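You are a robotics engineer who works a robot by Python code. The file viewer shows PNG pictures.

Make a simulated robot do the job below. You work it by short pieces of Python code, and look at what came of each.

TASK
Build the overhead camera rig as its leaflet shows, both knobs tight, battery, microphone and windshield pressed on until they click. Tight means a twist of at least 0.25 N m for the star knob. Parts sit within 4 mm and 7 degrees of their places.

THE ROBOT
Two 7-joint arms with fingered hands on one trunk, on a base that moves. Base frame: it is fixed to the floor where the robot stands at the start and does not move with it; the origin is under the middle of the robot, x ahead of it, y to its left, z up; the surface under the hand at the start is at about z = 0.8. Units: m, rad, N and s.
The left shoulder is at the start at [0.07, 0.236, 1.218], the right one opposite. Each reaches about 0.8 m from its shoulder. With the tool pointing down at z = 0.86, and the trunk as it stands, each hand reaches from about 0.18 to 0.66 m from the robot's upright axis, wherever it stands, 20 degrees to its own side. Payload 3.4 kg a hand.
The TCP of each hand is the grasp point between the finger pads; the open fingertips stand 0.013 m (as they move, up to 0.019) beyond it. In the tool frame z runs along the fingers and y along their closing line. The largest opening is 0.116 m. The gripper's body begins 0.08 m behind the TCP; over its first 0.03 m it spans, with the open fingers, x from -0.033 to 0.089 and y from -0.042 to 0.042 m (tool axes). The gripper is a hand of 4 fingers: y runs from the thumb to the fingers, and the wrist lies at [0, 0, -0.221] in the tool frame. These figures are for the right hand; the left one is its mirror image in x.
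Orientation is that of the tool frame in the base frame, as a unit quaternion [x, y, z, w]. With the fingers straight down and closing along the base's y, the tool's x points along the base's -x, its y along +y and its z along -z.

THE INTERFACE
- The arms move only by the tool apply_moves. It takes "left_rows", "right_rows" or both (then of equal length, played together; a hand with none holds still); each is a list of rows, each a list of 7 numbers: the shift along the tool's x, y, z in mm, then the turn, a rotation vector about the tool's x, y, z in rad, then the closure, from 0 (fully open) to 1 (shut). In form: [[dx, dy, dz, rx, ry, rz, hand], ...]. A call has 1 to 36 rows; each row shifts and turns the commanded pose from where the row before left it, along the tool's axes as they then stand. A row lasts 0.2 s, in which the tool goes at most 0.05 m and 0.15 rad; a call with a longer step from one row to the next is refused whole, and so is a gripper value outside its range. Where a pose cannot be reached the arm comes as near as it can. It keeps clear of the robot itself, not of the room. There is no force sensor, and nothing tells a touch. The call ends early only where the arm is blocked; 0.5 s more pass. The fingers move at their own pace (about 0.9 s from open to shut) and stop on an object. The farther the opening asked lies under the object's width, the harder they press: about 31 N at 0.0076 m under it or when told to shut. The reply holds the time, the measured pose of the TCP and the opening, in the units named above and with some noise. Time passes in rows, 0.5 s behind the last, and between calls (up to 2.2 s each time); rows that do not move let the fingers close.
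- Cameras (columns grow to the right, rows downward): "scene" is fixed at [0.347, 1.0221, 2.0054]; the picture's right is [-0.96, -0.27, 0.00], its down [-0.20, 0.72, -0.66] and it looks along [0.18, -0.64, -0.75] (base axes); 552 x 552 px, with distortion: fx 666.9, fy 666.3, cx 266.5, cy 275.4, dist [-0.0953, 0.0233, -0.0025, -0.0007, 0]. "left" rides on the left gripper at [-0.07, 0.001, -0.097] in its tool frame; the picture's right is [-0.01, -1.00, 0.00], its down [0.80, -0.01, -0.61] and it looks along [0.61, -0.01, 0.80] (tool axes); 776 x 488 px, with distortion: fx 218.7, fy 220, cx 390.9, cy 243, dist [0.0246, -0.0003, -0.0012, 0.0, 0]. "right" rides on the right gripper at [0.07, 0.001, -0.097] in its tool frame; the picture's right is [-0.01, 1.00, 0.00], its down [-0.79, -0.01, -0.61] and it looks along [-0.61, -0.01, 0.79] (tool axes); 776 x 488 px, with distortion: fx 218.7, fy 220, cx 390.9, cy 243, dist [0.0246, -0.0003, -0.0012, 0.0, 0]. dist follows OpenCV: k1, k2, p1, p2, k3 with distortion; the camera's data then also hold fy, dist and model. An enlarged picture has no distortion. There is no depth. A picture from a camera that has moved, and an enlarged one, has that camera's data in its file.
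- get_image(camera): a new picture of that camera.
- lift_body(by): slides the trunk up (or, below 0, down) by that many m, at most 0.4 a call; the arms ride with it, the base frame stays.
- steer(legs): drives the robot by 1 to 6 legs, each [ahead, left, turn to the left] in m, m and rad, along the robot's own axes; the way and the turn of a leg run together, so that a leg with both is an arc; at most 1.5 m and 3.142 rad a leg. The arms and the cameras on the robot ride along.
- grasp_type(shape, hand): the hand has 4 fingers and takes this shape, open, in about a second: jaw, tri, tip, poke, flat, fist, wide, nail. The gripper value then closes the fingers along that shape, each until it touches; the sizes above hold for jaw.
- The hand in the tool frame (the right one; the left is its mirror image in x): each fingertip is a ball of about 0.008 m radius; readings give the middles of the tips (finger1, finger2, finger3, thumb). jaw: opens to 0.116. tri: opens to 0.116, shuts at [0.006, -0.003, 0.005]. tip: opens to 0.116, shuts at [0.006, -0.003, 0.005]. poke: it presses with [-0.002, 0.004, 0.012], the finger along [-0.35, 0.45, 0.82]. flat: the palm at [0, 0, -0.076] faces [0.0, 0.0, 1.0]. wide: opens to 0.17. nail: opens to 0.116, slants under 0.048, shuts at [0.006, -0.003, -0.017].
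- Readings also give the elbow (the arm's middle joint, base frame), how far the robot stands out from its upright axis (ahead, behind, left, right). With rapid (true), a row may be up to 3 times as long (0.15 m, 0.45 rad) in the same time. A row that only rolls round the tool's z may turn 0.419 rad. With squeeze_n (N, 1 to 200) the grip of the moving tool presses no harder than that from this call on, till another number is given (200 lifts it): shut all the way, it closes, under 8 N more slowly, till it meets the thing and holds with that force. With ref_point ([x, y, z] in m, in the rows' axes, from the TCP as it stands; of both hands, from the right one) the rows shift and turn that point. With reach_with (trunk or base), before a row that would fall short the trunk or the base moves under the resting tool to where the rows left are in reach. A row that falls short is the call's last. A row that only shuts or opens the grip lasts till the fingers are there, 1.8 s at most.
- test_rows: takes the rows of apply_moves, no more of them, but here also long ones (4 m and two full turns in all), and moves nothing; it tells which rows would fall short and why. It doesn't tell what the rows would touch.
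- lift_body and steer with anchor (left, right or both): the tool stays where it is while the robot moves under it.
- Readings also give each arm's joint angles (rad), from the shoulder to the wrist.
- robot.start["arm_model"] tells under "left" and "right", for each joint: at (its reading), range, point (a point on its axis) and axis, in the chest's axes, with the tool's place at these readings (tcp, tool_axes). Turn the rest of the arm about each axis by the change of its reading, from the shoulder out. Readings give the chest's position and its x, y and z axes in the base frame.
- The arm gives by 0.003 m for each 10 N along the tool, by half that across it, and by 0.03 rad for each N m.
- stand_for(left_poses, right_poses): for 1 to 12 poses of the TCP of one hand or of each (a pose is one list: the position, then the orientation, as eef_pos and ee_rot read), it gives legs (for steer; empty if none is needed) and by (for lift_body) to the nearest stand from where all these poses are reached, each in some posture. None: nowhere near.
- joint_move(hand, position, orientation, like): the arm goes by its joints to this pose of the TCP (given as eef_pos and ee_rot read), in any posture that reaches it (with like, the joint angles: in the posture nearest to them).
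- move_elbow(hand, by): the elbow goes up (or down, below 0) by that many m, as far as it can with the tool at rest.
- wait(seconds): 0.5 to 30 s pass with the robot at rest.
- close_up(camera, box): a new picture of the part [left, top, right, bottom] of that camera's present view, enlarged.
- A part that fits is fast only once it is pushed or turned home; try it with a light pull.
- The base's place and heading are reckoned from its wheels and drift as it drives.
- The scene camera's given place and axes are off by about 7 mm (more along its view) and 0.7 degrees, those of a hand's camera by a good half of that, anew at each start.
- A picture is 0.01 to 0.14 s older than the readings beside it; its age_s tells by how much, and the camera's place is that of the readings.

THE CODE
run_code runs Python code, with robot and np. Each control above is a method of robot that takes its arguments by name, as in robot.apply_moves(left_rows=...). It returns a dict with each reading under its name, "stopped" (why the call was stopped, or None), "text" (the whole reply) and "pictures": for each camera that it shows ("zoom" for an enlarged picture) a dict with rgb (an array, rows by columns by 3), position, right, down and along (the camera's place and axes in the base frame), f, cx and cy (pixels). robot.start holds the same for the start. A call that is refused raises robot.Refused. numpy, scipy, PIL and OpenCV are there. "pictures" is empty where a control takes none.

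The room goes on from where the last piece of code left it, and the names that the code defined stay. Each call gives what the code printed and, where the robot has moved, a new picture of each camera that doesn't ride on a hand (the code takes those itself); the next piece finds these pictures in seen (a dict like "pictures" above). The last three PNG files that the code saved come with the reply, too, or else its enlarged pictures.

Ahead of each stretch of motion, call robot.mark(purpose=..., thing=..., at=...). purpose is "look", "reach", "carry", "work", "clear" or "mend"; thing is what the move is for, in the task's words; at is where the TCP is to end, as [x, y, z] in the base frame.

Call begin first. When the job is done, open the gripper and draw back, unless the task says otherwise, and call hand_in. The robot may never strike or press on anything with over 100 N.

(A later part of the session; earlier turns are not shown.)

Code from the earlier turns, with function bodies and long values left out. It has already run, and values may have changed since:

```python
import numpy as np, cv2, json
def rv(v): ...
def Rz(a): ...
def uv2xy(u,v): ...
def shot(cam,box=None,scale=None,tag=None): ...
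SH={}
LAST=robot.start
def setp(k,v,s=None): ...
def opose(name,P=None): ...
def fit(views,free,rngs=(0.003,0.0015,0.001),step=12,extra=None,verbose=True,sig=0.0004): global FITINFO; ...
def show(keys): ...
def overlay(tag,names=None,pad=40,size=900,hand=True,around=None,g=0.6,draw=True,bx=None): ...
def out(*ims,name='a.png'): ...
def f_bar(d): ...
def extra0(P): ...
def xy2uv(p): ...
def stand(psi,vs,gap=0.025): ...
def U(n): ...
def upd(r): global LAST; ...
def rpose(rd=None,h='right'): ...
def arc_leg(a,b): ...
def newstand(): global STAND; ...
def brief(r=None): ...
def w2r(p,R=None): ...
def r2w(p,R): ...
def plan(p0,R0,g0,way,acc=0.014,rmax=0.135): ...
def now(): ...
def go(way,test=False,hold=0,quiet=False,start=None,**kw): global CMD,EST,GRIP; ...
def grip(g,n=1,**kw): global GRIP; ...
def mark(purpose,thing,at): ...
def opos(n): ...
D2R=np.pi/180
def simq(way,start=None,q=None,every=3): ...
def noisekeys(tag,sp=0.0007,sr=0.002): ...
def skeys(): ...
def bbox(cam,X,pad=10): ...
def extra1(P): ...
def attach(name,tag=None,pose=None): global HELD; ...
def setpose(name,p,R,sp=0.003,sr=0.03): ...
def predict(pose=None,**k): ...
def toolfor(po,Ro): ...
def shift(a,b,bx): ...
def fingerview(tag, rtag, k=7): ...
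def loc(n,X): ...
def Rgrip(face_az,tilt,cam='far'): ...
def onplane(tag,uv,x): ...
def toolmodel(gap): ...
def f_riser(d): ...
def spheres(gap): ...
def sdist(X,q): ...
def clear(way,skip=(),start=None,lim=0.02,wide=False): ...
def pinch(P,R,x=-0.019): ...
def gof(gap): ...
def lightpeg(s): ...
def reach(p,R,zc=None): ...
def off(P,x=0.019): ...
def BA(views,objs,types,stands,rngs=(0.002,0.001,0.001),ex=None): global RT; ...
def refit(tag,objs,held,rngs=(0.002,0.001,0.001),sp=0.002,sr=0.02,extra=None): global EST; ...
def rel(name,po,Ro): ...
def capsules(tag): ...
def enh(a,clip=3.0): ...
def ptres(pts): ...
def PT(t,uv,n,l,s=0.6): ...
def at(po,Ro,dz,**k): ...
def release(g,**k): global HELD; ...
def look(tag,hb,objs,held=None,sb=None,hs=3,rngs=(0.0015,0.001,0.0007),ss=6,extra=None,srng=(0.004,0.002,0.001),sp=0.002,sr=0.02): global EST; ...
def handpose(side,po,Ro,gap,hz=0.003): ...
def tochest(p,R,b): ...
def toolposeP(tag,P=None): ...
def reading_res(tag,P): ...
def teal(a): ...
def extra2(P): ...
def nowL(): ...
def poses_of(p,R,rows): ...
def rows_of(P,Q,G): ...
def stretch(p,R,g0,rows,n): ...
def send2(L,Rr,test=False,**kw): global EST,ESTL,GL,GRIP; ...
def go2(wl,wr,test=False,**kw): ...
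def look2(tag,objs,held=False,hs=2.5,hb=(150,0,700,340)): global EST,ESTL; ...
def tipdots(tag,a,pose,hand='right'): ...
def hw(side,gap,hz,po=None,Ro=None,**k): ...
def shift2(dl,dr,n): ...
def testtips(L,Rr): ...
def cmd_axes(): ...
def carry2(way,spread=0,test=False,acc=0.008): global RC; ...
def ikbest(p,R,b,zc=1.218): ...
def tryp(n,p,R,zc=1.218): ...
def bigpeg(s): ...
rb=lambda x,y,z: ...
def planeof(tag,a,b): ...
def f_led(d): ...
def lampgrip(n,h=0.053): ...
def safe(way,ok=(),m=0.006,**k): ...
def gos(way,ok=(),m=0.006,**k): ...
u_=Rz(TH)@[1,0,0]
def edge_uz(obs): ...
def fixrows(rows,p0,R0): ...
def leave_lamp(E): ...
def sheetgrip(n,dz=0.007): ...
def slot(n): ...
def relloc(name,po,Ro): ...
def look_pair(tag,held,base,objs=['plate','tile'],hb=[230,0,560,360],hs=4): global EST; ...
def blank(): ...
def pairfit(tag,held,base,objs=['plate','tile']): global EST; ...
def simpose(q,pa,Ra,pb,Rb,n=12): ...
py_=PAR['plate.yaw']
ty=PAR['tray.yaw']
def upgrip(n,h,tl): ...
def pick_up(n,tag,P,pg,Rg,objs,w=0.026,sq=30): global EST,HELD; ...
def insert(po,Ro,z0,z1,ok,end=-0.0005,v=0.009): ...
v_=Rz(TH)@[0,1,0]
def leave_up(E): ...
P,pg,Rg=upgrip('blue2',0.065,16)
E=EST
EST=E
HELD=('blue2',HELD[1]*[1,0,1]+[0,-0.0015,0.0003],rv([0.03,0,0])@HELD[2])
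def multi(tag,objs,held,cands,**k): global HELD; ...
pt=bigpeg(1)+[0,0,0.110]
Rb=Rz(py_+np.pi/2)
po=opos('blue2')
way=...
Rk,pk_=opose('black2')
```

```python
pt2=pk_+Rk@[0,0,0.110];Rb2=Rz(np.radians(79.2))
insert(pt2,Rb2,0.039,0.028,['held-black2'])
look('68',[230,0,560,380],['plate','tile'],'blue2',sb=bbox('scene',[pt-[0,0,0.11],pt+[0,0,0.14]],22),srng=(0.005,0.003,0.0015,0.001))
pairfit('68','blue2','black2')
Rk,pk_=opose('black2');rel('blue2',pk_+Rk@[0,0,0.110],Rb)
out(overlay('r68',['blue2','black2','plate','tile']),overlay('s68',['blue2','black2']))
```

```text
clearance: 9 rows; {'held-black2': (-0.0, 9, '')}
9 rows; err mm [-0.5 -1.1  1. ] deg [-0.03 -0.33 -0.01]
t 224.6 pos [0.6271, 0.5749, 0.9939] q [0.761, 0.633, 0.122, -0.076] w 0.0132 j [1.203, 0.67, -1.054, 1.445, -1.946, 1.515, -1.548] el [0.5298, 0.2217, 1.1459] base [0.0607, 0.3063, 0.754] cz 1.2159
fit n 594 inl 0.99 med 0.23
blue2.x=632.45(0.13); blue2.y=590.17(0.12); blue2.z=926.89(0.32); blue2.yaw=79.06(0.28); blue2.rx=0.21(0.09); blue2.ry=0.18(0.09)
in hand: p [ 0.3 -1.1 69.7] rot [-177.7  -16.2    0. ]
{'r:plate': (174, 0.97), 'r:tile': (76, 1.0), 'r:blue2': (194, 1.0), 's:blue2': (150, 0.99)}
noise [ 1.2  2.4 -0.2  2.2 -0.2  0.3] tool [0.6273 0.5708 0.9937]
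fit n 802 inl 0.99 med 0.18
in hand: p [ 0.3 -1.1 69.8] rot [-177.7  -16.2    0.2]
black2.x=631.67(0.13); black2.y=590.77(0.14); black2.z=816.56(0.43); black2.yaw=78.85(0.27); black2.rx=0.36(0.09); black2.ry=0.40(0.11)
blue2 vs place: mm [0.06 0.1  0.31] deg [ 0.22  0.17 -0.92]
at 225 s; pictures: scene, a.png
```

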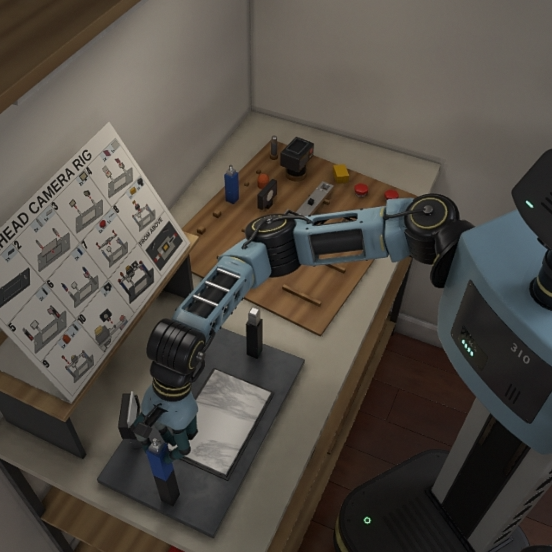

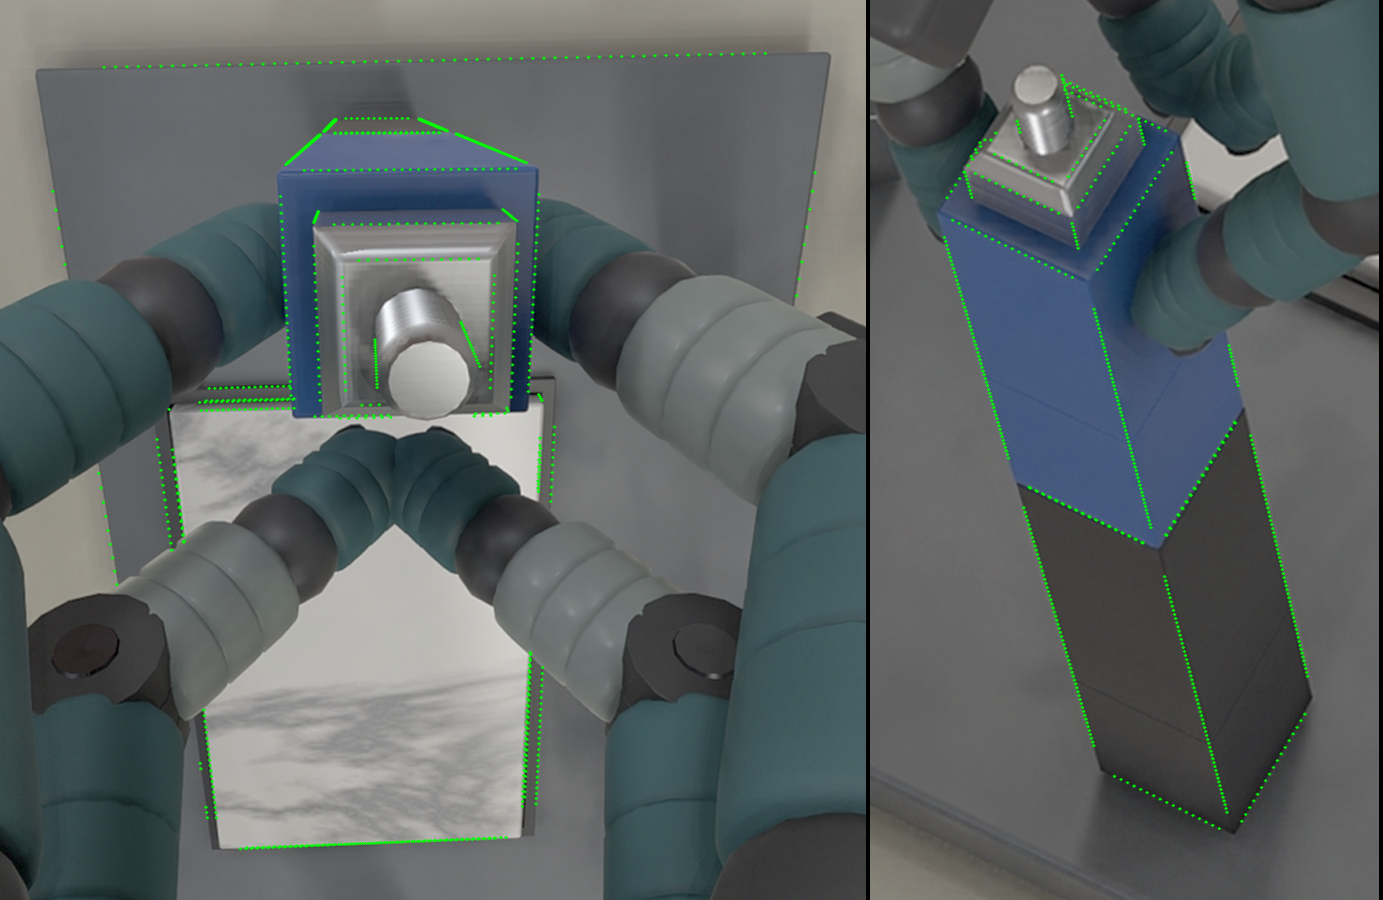

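```python
E=EST
P,pg,Rg=upgrip('blue1',0.065,23)
way=[dict(p=E[0]-0.035*v_+[0,0,0.03],v=0.022,r=0.02),dict(p=np.r_[uv2xy(0.57,0.26),1.02],R=Rgrip(py_+0.85,18*D2R),v=0.045,r=0.06),dict(p=pg+[-0.025,0.04,0.085],R=Rgrip(ty+0.1,22*D2R),v=0.045,r=0.03),dict(p=pg+[-0.006,0,0.055],R=Rg,v=0.025)]
mark('clear','blue upright',way[0]['p'])
release(gof(0.042),n=2);EST=E
mark('reach','blue upright',pg)
gos(way,ok=['blue2'],m=0.004)
look('69',[200,0,620,420],['tray','blue1'],sb=bbox('scene',[opos('blue1'),opos('blue1')+[0,0,0.15],opos('mon')],25),srng=(0.005,0.003,0.0015,0.001))
off(P)
out(overlay('r69',['mon','tray','blue1','wind']),overlay('s69',['blue1','mon']))
```

```text
w 0.0424 tips [[0.0194, 0.0291, 0.0047], [-0.0188, 0.0282, 0.0031], [-0.0189, -0.0293, 0.0052], [0.0189, -0.0293, 0.0051]] pos [0.6272, 0.5751, 0.9927]
clearance: 23 rows; {'blue2': (6.1, 1, [19.0, 29.0, 5.0]), 'blue1': (14.3, 22, [19.0, 29.0, 5.0])}
drift fix [-2.9  0.2 -3. ]
23 rows; err mm [ 0.1 -0.1 -0. ] deg [ 0.36  0.33 -0.  ]
t 231.8 pos [0.7336, -0.211, 0.9254] q [0.97, -0.146, 0.194, 0.027] w 0.0425 j [1.206, 1.955, -1.845, 0.956, -1.033, 0.777, -1.662] el [0.3948, -0.059, 1.2363] base [0.0607, 0.3063, 0.754] cz 1.2167
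{'r:tray': (52, 1.0), 'r:blue1': (101, 1.0)}
noise [ 0.3  0.6  1.6  0.3 -0.3 -0.2] tool [ 0.7323 -0.2146  0.9253]
pinch offset (tool axes, mm) [-16.9  -0.2  52.3]
at 232 s; pictures: scene, a.png
```

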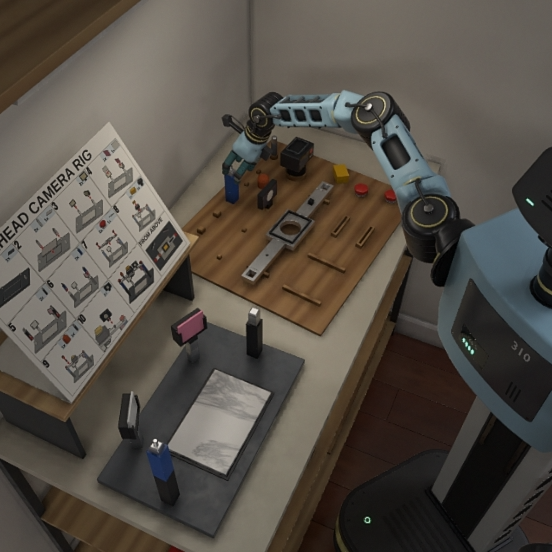

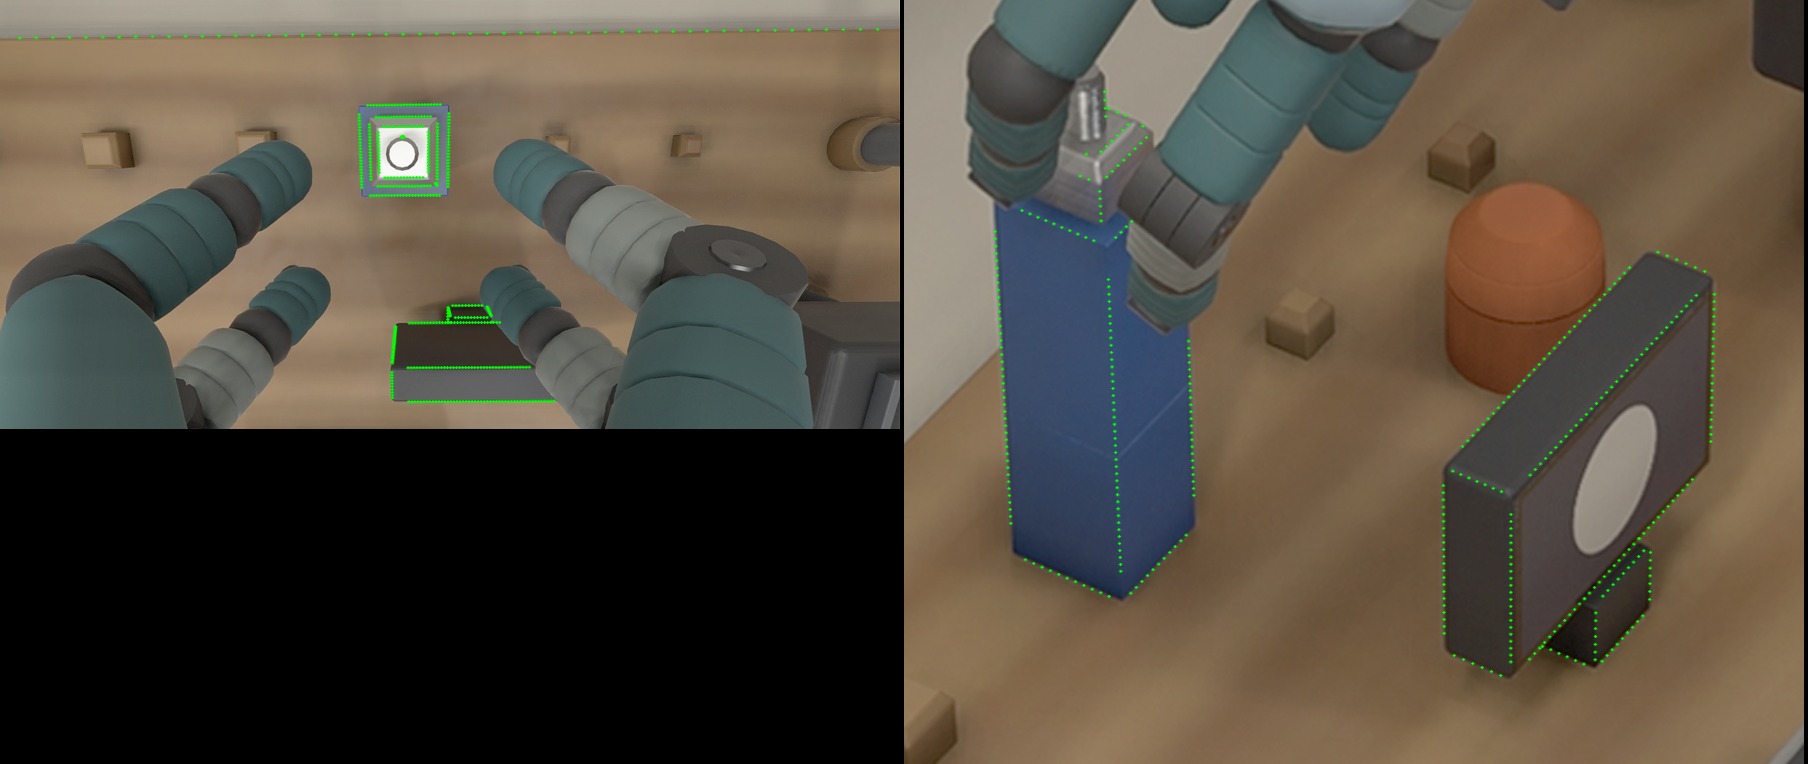

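```python
shot('right',[500,0,776,400],4,'r69b');shot('scene',bbox('scene',[opos('cam'),opos('cam')+[0,0,0.12],opos('mic'),opos('bat'),opos('knob2')],18),6,'s69b')
gos([dict(p=pg,v=0.018)],ok=['blue1'],m=0.004)
look('70',[250,20,560,340],['tray','blue1'],hs=3);off(P)
shot('right',[500,0,776,400],4,'r70b')
E=EST;grip(1.0);EST=E;attach('blue1',pose=E);HELD=('blue1',HELD[1]*[1,0,1]+[0,-0.0015,0.0015],rv([0.045,0,0])@HELD[2])
mark('carry','blue upright',bigpeg(-1)+[0,0,0.175])
gos([dict(p=E[0]+[0,0,0.036],v=0.012)],ok=['blue1','held-tray'],m=0.002)
look('71',[200,0,620,420],['tray','mon'],'blue1',sb=bbox('scene',[opos('blue1'),opos('blue1')+[0,0,0.16]],25),rngs=(0.003,0.002,0.001,0.0007),sp=0.003,sr=0.04)
out(overlay('r71',['blue1','tray','mon']),overlay('s71',['blue1']))
```

```text
clearance: 4 rows; {'blue1': (5.2, 2, [19.0, -29.0, 5.0])}
4 rows; err mm [-0.6  0.2 -0.9] deg [-0.29  0.1   0.1 ]
t 233.2 pos [0.7389, -0.2107, 0.8695] q [0.97, -0.145, 0.194, 0.03] w 0.0425 j [1.372, 1.815, -2.192, 0.805, -0.808, 0.667, -1.791] el [0.4218, -0.0474, 1.2069] base [0.0607, 0.3063, 0.754] cz 1.2167
{'r:tray': (29, 1.0), 'r:blue1': (112, 1.0)}
noise [-0.3  0.2 -0.2  0.2 -0.8 -0.5] tool [ 0.7366 -0.2156  0.8708]
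pinch offset (tool axes, mm) [ 0.  -0.1  0.4]
w 0.0198 tips [[0.0198, 0.0207, 0.004], [-0.0194, 0.0128, 0.0045], [-0.0194, -0.011, 0.0053], [0.0194, -0.0201, 0.0051]] pos [0.739, -0.2109, 0.8695]
in hand: p [-6.1 -0.1 65.3] rot [-179.9  -22.7   -0.1]
clearance: 4 rows; {'held-tray': (1.1, 1, '')}
4 rows; err mm [-1.  -2.1  0.2] deg [0.09 0.1  0.09]
t 236.7 pos [0.7384, -0.213, 0.907] q [0.97, -0.145, 0.194, 0.029] w 0.0144 j [1.237, 1.901, -1.941, 0.899, -0.96, 0.735, -1.705] el [0.402, -0.0563, 1.2278] base [0.0607, 0.3063, 0.754] cz 1.2167
fit n 261 inl 0.92 med 0.19
blue1.x=754.80(0.31); blue1.y=-222.39(0.78); blue1.z=840.99(0.40); blue1.yaw=-15.78(0.44); blue1.rx=1.60(0.47); blue1.ry=-0.66(0.23)
in hand: p [-6.4 -0.1 67.6] rot [-177.7  -22.6   -1.5]
{'r:tray': (48, 1.0), 'r:mon': (55, 0.98), 'r:blue1': (111, 0.86), 's:blue1': (47, 0.74)}
noise [ 1.3 -0.5  0.3  0.3  0.3 -0.8] tool [ 0.7354 -0.2164  0.9058]
at 237 s; pictures: scene, a.png
```

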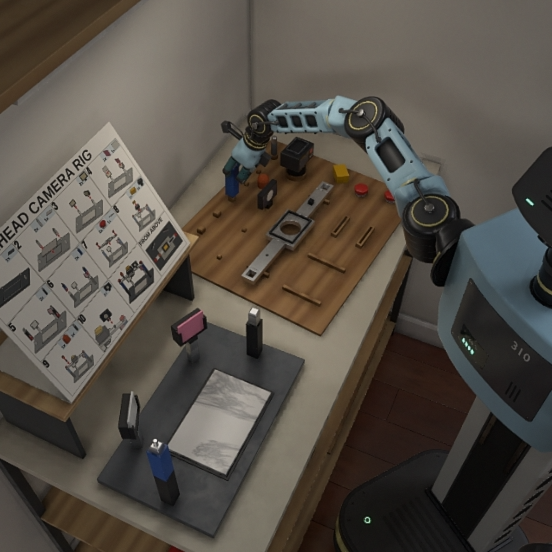

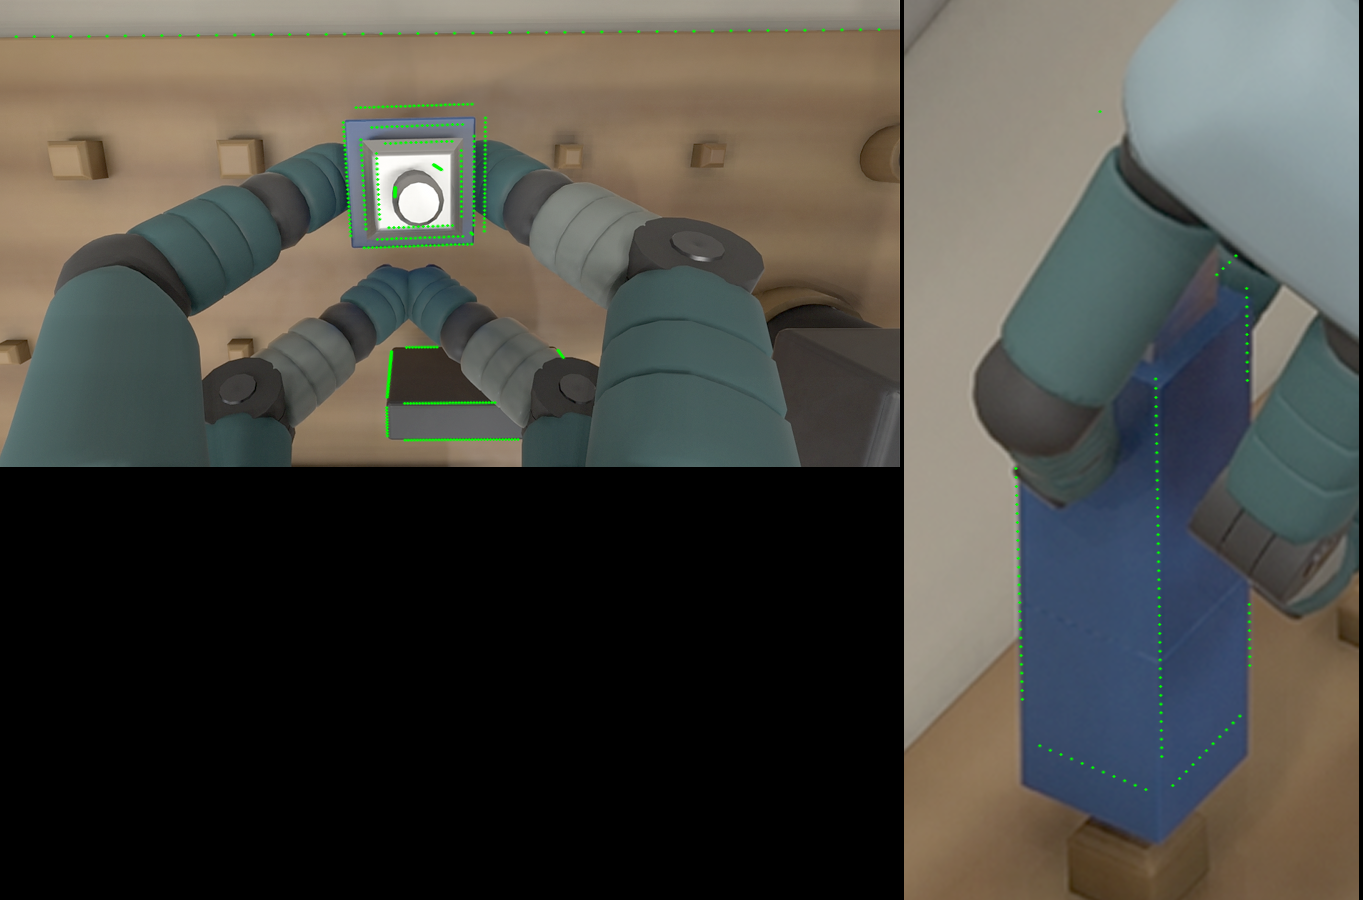

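```python
Rt=EST[1]
dn=Rt.T@[0,0,-1.]
multi('71',['tray','mon'],'blue1',[(0.006*dn,[0,0,0]),(0.008*dn,[0,0,0]),(0.010*dn,[0,0,0])],rngs=(0.002,0.001,0.0007),sp=0.003)
H1=HELD
print(LAST['right_fingertips'])
look('72',[200,0,620,420],['tray','mon'],'blue1',sb=bbox('scene',[opos('blue1'),opos('blue1')+[0,0,0.16]],25),rngs=(0.002,0.001,0.0007),sp=0.003,sr=0.04)
out(overlay('r72',['blue1','tray','mon']),overlay('s72',['blue1']))
```

```text
[-0.0023  0.      0.0055] [0, 0, 0] 124.2 {'r': (111, 0.77), 's': (51, 0.76)}
[-0.0031  0.      0.0074] [0, 0, 0] 137.1 {'r': (111, 0.81), 's': (53, 0.89)}
[-0.0039  0.      0.0092] [0, 0, 0] 149.5 {'r': (111, 0.88), 's': (54, 0.96)}
fit n 268 inl 0.95 med 0.23
blue1.x=755.32(0.19); blue1.y=-222.13(0.42); blue1.z=831.08(0.30); blue1.yaw=-15.44(0.37); blue1.rx=1.19(0.25); blue1.ry=-1.24(0.15)
in hand: p [-9.8 -0.5 76.9] rot [-177.8  -21.9   -1.9]
[[0.0193, 0.0192, 0.0046], [-0.0193, 0.0061, 0.004], [-0.0187, -0.0033, 0.004], [0.0188, -0.016, 0.0026]]
fit n 276 inl 1.0 med 0.15
blue1.x=755.13(0.18); blue1.y=-220.64(0.41); blue1.z=832.44(0.27); blue1.yaw=-16.12(0.35); blue1.rx=1.83(0.25); blue1.ry=-1.60(0.14)
in hand: p [-9.9 -1.8 75.4] rot [-177.3  -21.7   -1.1]
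{'r:tray': (48, 1.0), 'r:mon': (55, 0.98), 'r:blue1': (119, 1.0), 's:blue1': (54, 0.96)}
noise [ 1.3  1.2  0.2  0.6  0.3 -0.7] tool [ 0.7356 -0.2165  0.9059]
at 237 s; pictures: a.png
```

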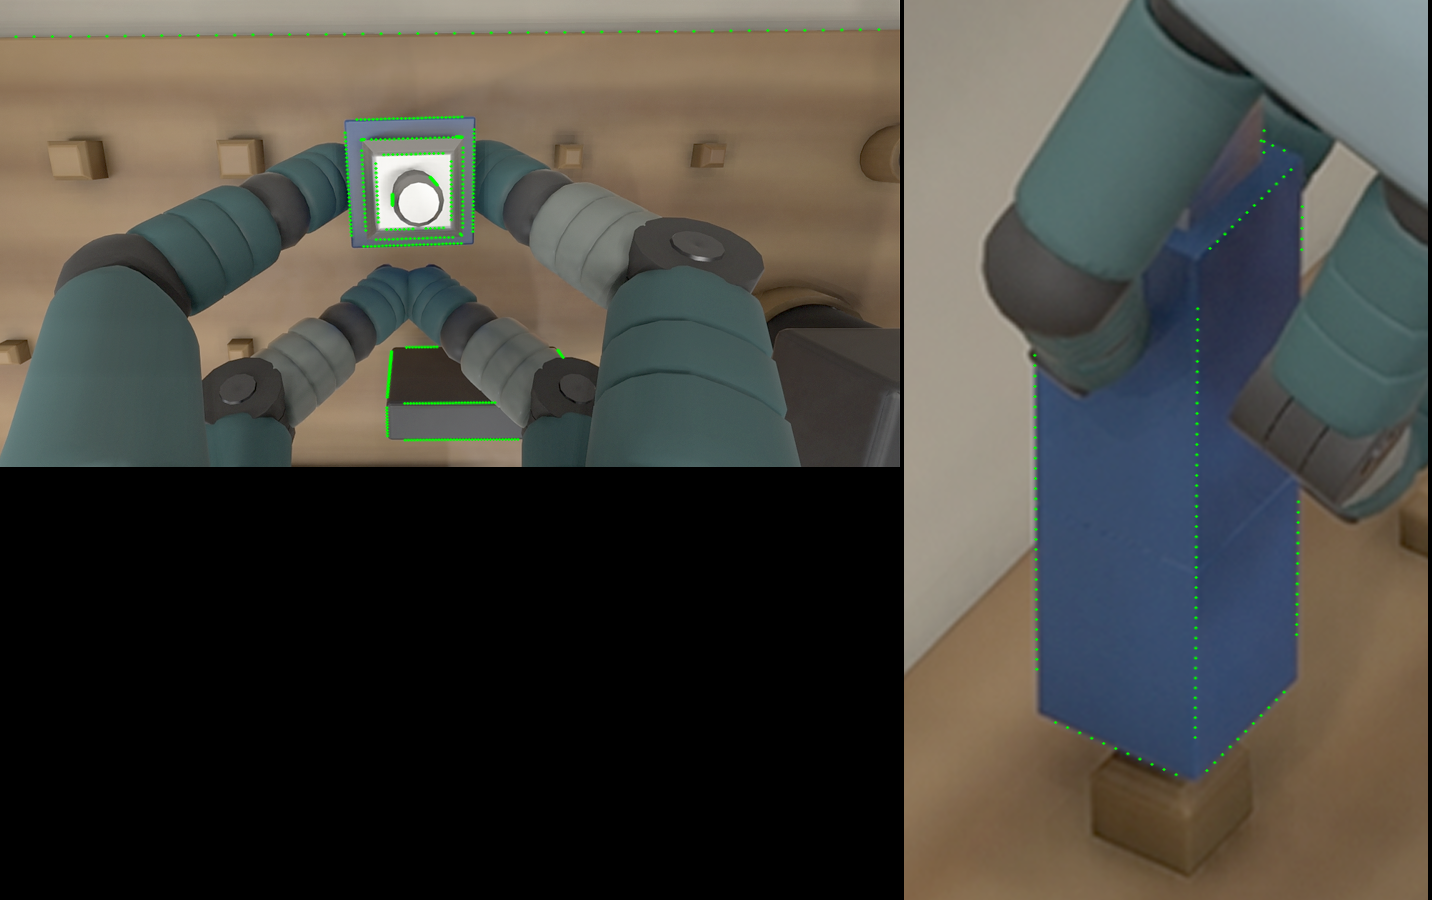

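```python
pt=bigpeg(-1)+[0,0,0.110]
po=opos('blue1')
way=[at(np.r_[po[:2]-0.008*u_[:2]+0.03*v_[:2],0.875],Rz(ty+0.08),0,v=0.02,r=0.025),at(np.r_[uv2xy(0.60,0.19),0.975],Rz(py_+1.0),0,v=0.035,r=0.05),at(pt,Rb,0.046,v=0.028)]
print(clear(way));simq(way)
mark('carry','blue upright',at(pt,Rb,0)['p'])
gos(way,m=0.006)
look('73',[230,0,560,380],['plate','tile'],'blue1',sb=bbox('scene',[pt-[0,0,0.11],pt+[0,0,0.18]],22),srng=(0.005,0.003,0.0015,0.001))
pairfit('73','blue1','black1')
Rk,pk_=opose('black1');rel('blue1',pk_+Rk@[0,0,0.110],Rb)
out(overlay('r73',['blue1','black1','plate','tile']),overlay('s73',['blue1','black1']))
```

```text
clearance: 19 rows; {'held-black1': (13.7, 19, '')}
{'held-black1': (np.float64(0.013692996885833588), 19, '')}
3 [ 0.733 -0.184  0.945] [ 1.06  2.01 -1.67  1.15 -1.17  0.79 -1.53] el [ 0.39 -0.07  1.26] 0.0
6 [ 0.698 -0.109  0.979] [ 1.05  2.24 -1.56  1.56 -1.24  0.8  -1.64] el [ 0.33 -0.08  1.29] 0.0
9 [ 0.656 -0.024  1.012] [ 1.08  2.41 -1.46  1.89 -1.24  0.87 -1.82] el [ 0.29 -0.08  1.31] 0.0
12 [0.615 0.061 1.043] [ 1.13  2.48 -1.34  2.13 -1.19  0.98 -1.98] el [ 0.27 -0.08  1.31] 0.0
15 [0.589 0.138 1.048] [ 1.14  2.41 -1.25  2.27 -1.17  1.03 -2.06] el [ 0.29 -0.08  1.3 ] 0.0
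18 [0.566 0.209 1.046] [ 1.12  2.26 -1.16  2.34 -1.18  1.06 -2.09] el [ 0.33 -0.08  1.29] 0.0
19 [0.563 0.219 1.046] [ 1.12  2.23 -1.15  2.35 -1.19  1.07 -2.09] el [ 0.33 -0.08  1.29] 0.0002
clearance: 19 rows; {'held-black1': (13.7, 19, '')}
drift fix [ 0.1 -0.6  1.1]
19 rows; err mm [-1.5  1.1  1. ] deg [-0.02  0.06  0.03]
t 241.1 pos [0.5632, 0.2241, 1.0471] q [0.756, 0.627, 0.157, -0.105] w 0.014 j [1.161, 2.234, -1.185, 2.353, -1.199, 1.086, -2.1] el [0.3346, -0.0756, 1.2868] base [0.0607, 0.3063, 0.754] cz 1.2176
fit n 567 inl 0.97 med 0.27
blue1.x=568.89(0.15); blue1.y=236.94(0.37); blue1.z=972.84(0.36); blue1.yaw=79.85(0.30); blue1.rx=-0.34(0.17); blue1.ry=-0.21(0.10)
in hand: p [-10.4  -1.4  75.5] rot [-177.8  -21.9   -1.1]
{'r:plate': (215, 0.95), 'r:tile': (107, 0.96), 'r:blue1': (119, 1.0), 's:blue1': (126, 0.98)}
noise [-1.1  0.2 -1.2  2.1  0.2  1.6] tool [0.564  0.2193 1.0469]
fit n 712 inl 0.98 med 0.23
in hand: p [-10.4  -1.4  75.5] rot [-177.8  -21.9   -1.1]
black1.x=567.74(0.42); black1.y=237.22(1.44); black1.z=817.46(2.22); black1.yaw=80.61(0.34); black1.rx=-0.10(0.17); black1.ry=0.00(0.09)
blue1 vs place: mm [ 1.15 -0.46 45.38] deg [-0.34 -0.21  0.03]
at 241 s; pictures: scene, a.png
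```

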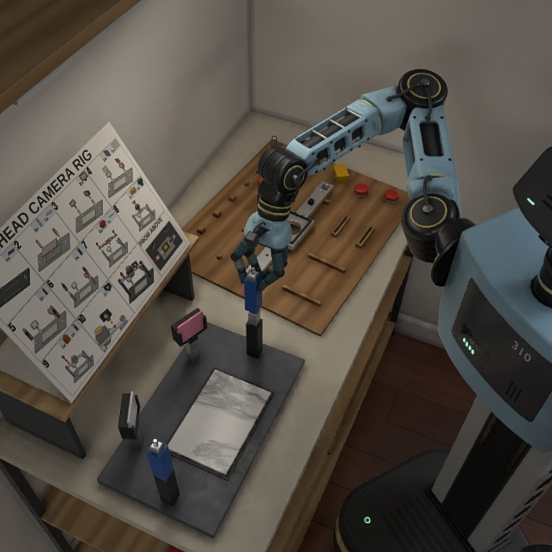

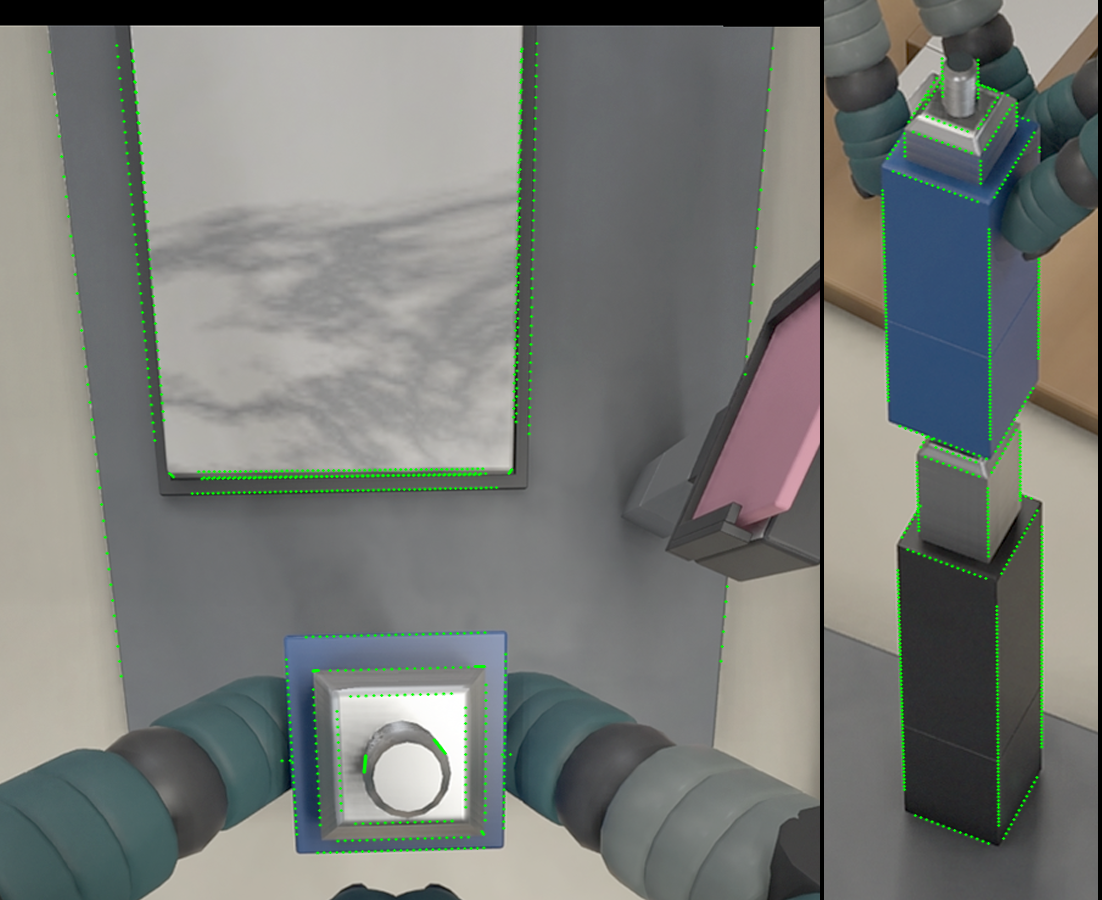

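```python
setpose('black1',np.r_[0.5676,0.2366,0.8164],Rz(np.radians(80.5)),sp=0.001,sr=0.01)
pt1=np.r_[0.5676,0.2367,0.9264];Rb1=Rz(np.radians(80.2))
insert(pt1,Rb1,0.039,0.028,['held-black1'])
look('74',[230,0,560,380],['plate','tile'],'blue1',sb=bbox('scene',[pt-[0,0,0.11],pt+[0,0,0.14]],22),srng=(0.005,0.003,0.0015,0.001))
pairfit('74','blue1','black1')
Rk,pk_=opose('black1');rel('blue1',pk_+Rk@[0,0,0.110],Rb)
out(overlay('r74',['blue1','black1','plate','tile']),overlay('s74',['blue1','black1']))
```

```text
clearance: 9 rows; {'held-black1': (-0.0, 9, '')}
9 rows; err mm [-1.8  0.1 -0.3] deg [ 0.19 -0.01 -0.37]
t 243.5 pos [0.5631, 0.223, 0.9995] q [0.755, 0.626, 0.158, -0.11] w 0.0141 j [1.107, 2.211, -1.325, 2.36, -1.295, 0.929, -2.115] el [0.339, -0.0756, 1.2888] base [0.0607, 0.3063, 0.754] cz 1.2176
fit n 558 inl 0.98 med 0.23
blue1.x=567.47(0.15); blue1.y=237.06(0.35); blue1.z=926.99(0.34); blue1.yaw=79.69(0.30); blue1.rx=-0.06(0.17); blue1.ry=-0.23(0.10)
in hand: p [-10.6  -1.2  75.3] rot [-178.1  -22.1   -0.9]
{'r:plate': (199, 0.97), 'r:tile': (113, 0.99), 'r:blue1': (119, 1.0), 's:blue1': (127, 0.98)}
noise [-0.3  2.  -0.2  1.6 -0.5  1.2] tool [0.5628 0.219  1.0008]
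fit n 663 inl 0.98 med 0.19
in hand: p [-10.6  -1.2  75.4] rot [-178.1  -22.2   -0.9]
black1.x=567.80(0.19); black1.y=236.65(0.56); black1.z=816.56(0.83); black1.yaw=80.40(0.29); black1.rx=-0.00(0.18); black1.ry=-0.12(0.11)
blue1 vs place: mm [-0.1   0.39  0.41] deg [-0.07 -0.23 -0.14]
at 244 s; pictures: scene, a.png
```

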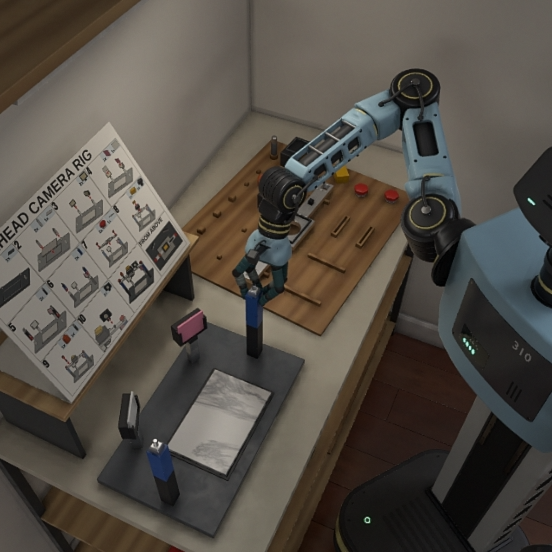

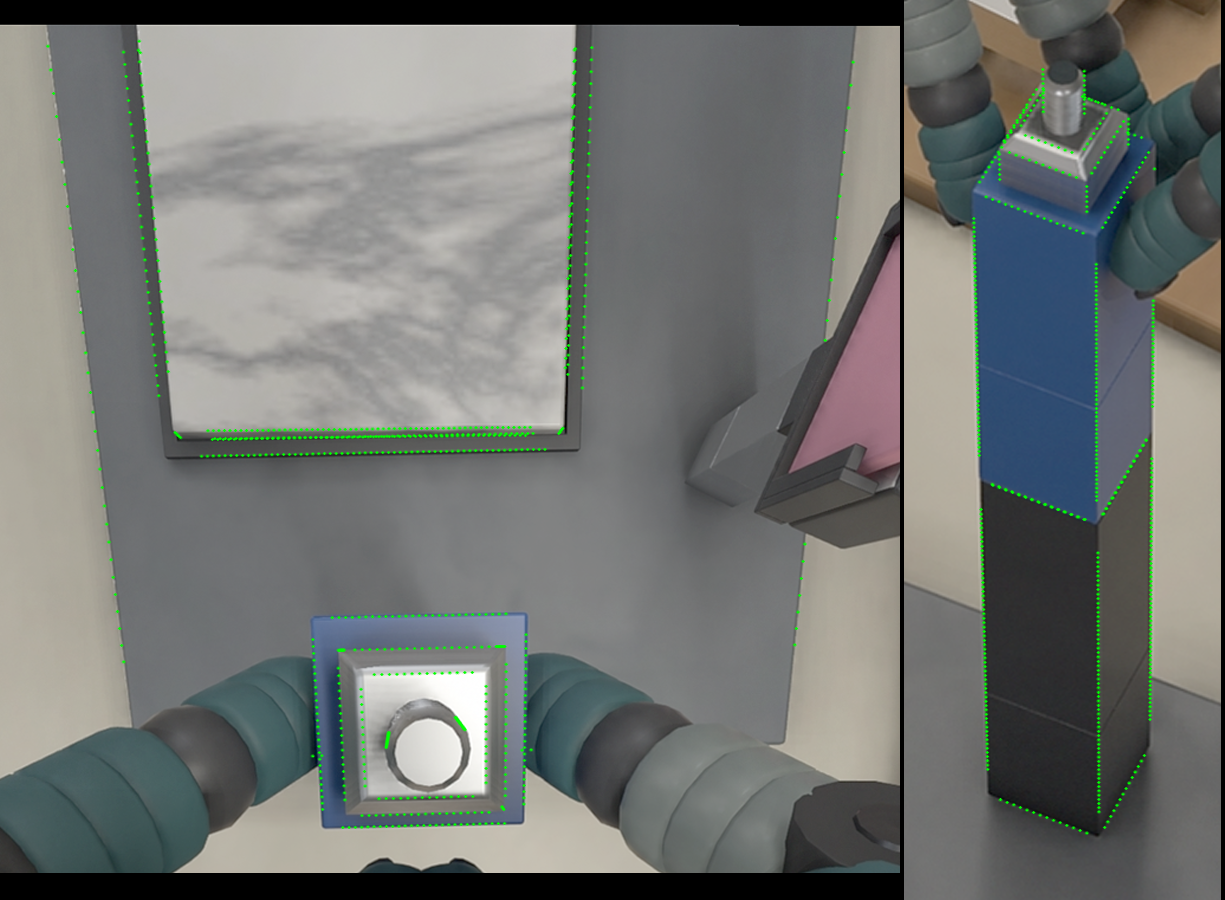

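View /workdir/runs/start0/leaf.png

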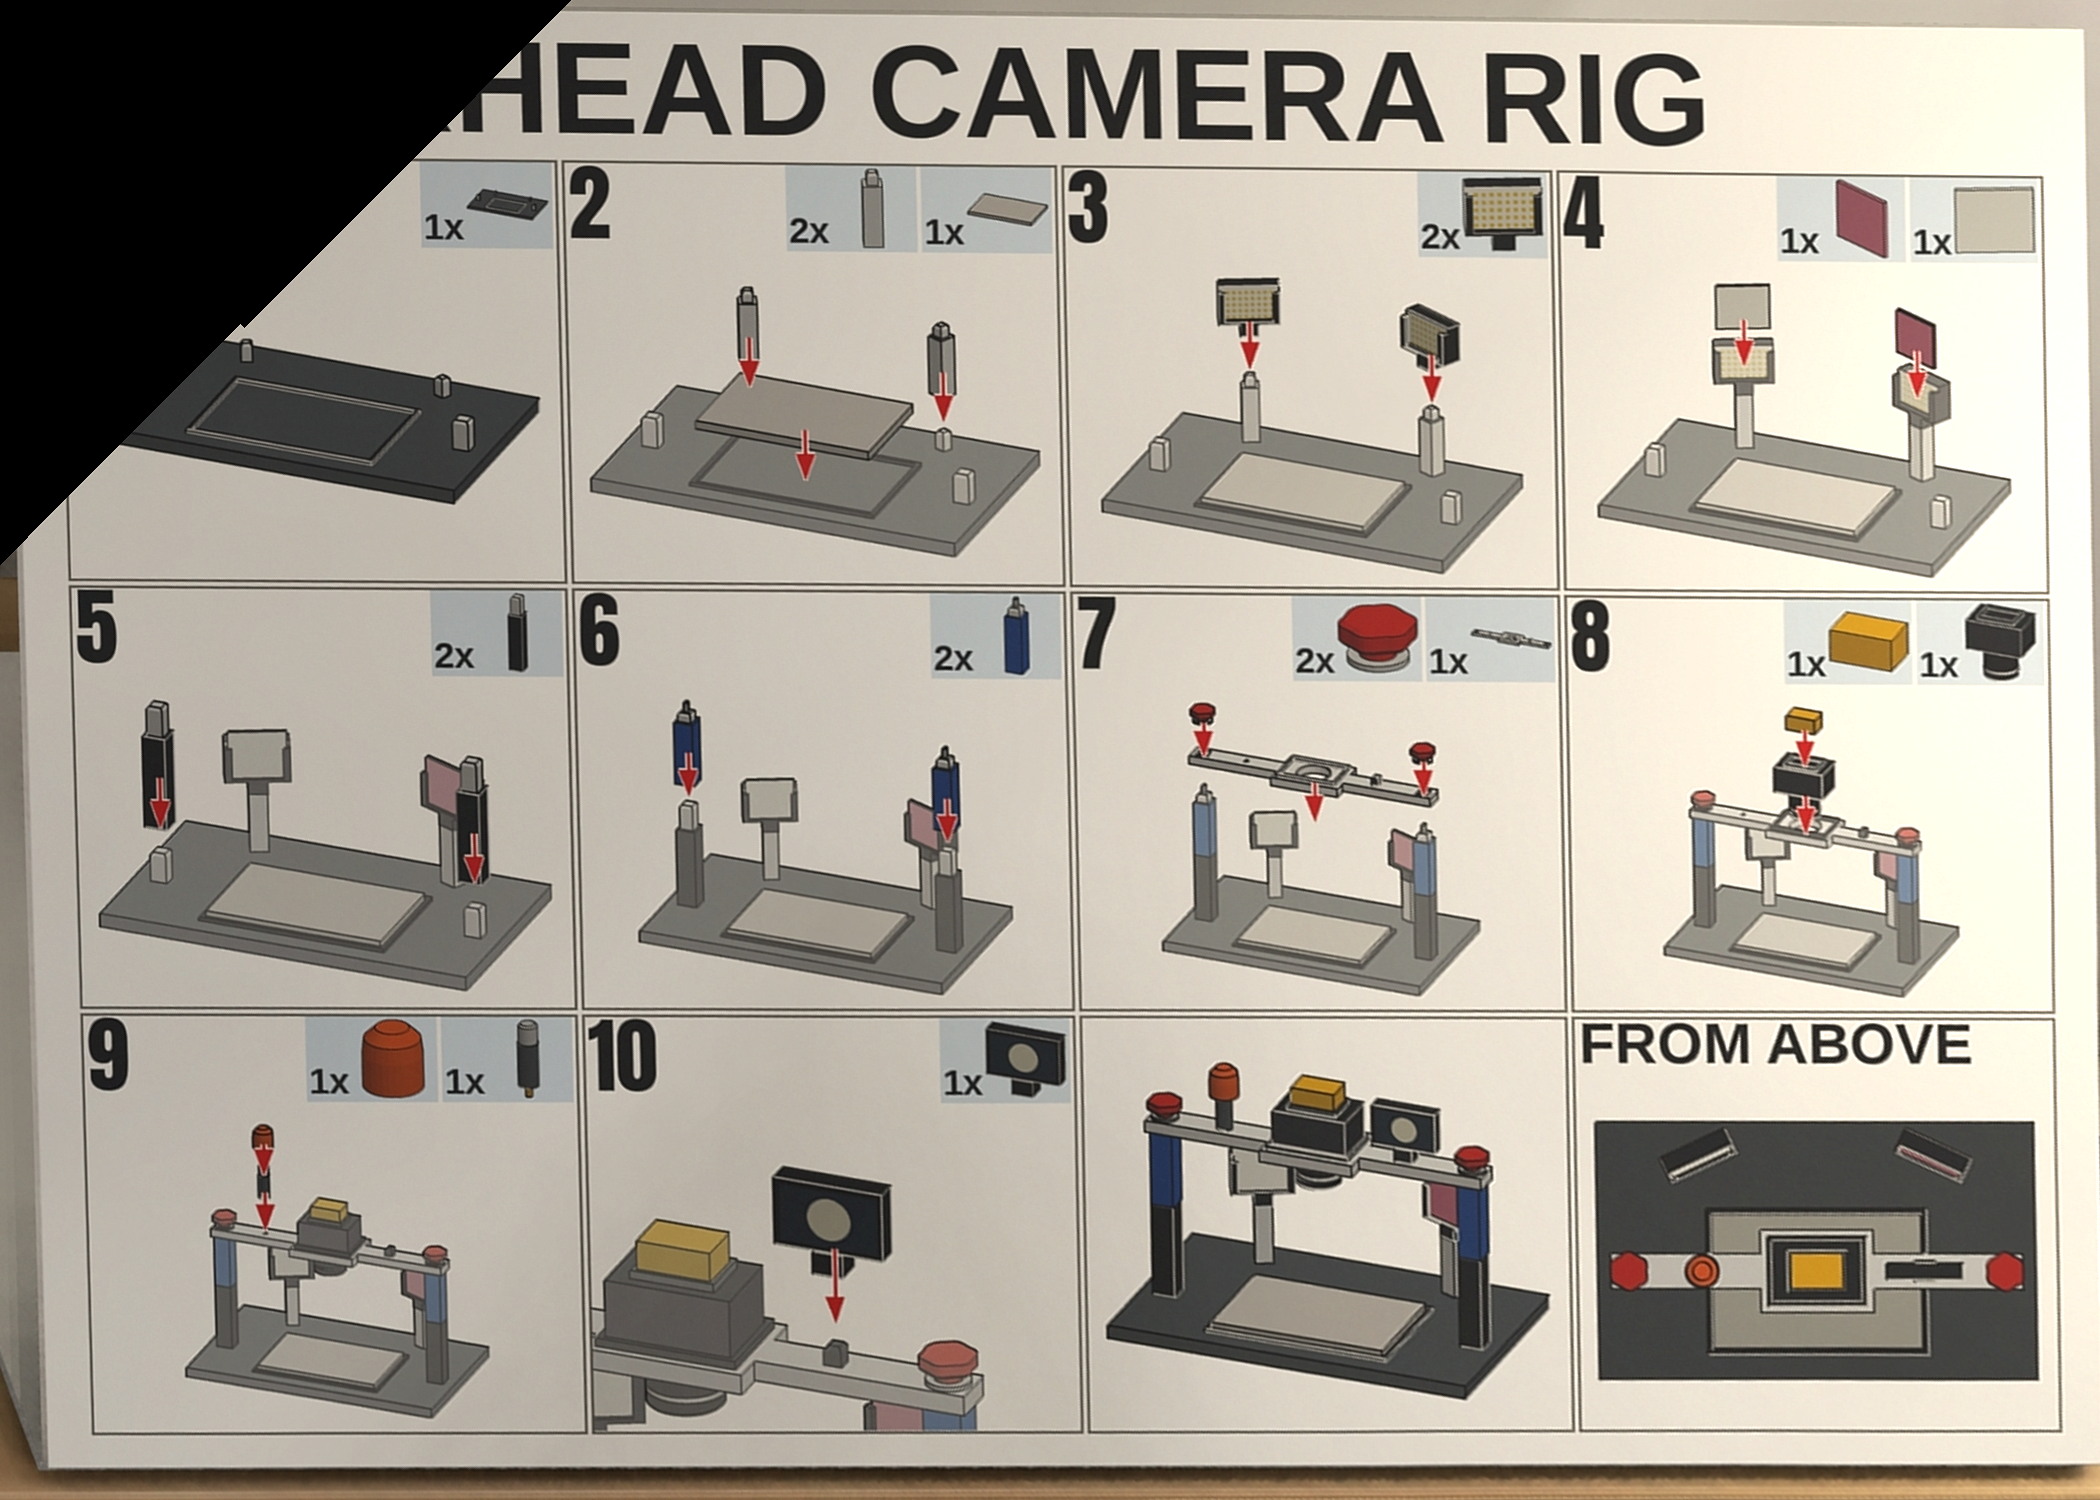

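```python
print(list(SH.keys()))
print(type(SH['s69b']),SH['s69b'].keys() if isinstance(SH['s69b'],dict) else '')
out(overlay('s69b',['cam','mic','bat','knob1','knob2','bar','wind'],size=1400))
```

```text
['r0', 'l0', 'sT0', 'sB0', 'T0', 'B0', 'ZB', 'r1', 'sT1', 'sH1', 'r2', 's2', 'r3', 's3', 'r4', 's4', 'r5', 's5', 'r6', 'r7', 's7', 'r8', 's8', 'r8a', 'r8b', 'r9', 's9', 'r10', 's10', 'r10b', 's11', 'r11', 'r12', 's12', 'Z', 'r13', 'r14', 's14', 'r15', 's15', 'r16', 's16', 's17', 'r18', 'r19', 'r20', 's20', 'r21', 'r22', 'l22', 'sT2', 'r23', 'l23', 's23', 'r24', 'l24', 's24', 'r25', 'l25', 's25', 'r26', 'l26', 's26', 'r27', 'l27', 's27', 'r28', 'l28', 's28', 'r29', 'l29', 's29', 'r30', 'sR', 'r31', 'r32', 'r33', 's33', 'r34', 's34', 'r35', 's35', 'r36', 'r37', 'r38', 's38', 'r39', 's39', 'r39z', 'r40', 'r41', 'r42', 's42', 'r43', 's43', 'r44', 's44', 'r45', 's45', 'r46', 's46', 'r47', 'r48', 's48', 'r49', 's49', 'r50', 'r51', 'r52', 's52', 'r53', 's53', 'r54', 'r55', 'r56', 's56', 's57', 'r57', 's58', 'r59', 'r60', 'r61', 's61', 'r62', 's62', 'r63', 's63', 'r64', 's64', 'r65', 'r66', 's66', 'r67', 's67', 'r68', 's68', 'r69', 's69', 'r69b', 's69b', 'r70', 'r70b', 'r71', 's71', 'r72', 's72', 'r73', 's73', 'r74', 's74']
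<class 'dict'> dict_keys(['position', 'right', 'down', 'along', 'f', 'cx', 'cy', 'cam', 'rgb', 'valid', 'stand', 'rd'])
at 244 s; pictures: a.png
```

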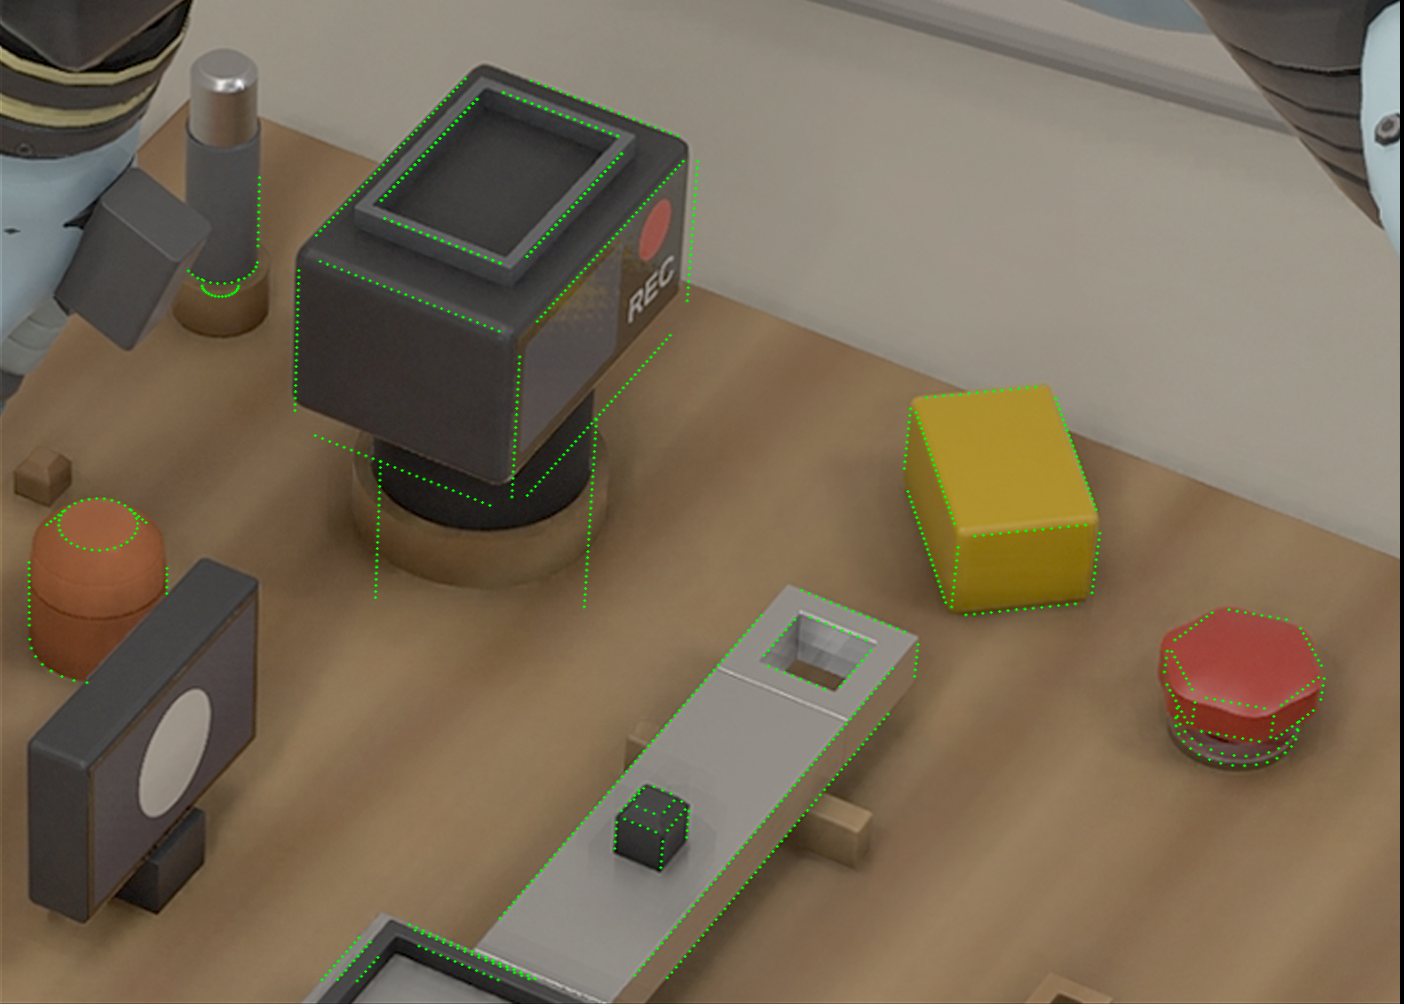

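```python
out(SH['r69b']['rgb'],SH['r70b']['rgb'])
from PIL import Image
L=Image.open('leaf.png').convert('RGB')
crops=[(1900,590,2060,700),(590,1180,830,1430),(1240,1050,1470,1210),(1740,690,1880,870)]
ims=[enh(np.array(L.crop(c).resize((int((c[2]-c[0])*600/(c[3]-c[1])),600),Image.LANCZOS))) for c in crops]
out(ims[0],ims[1],name='b.png');out(ims[2],ims[3],name='c.png')
```

```text
at 244 s; pictures: b.png, c.png
```

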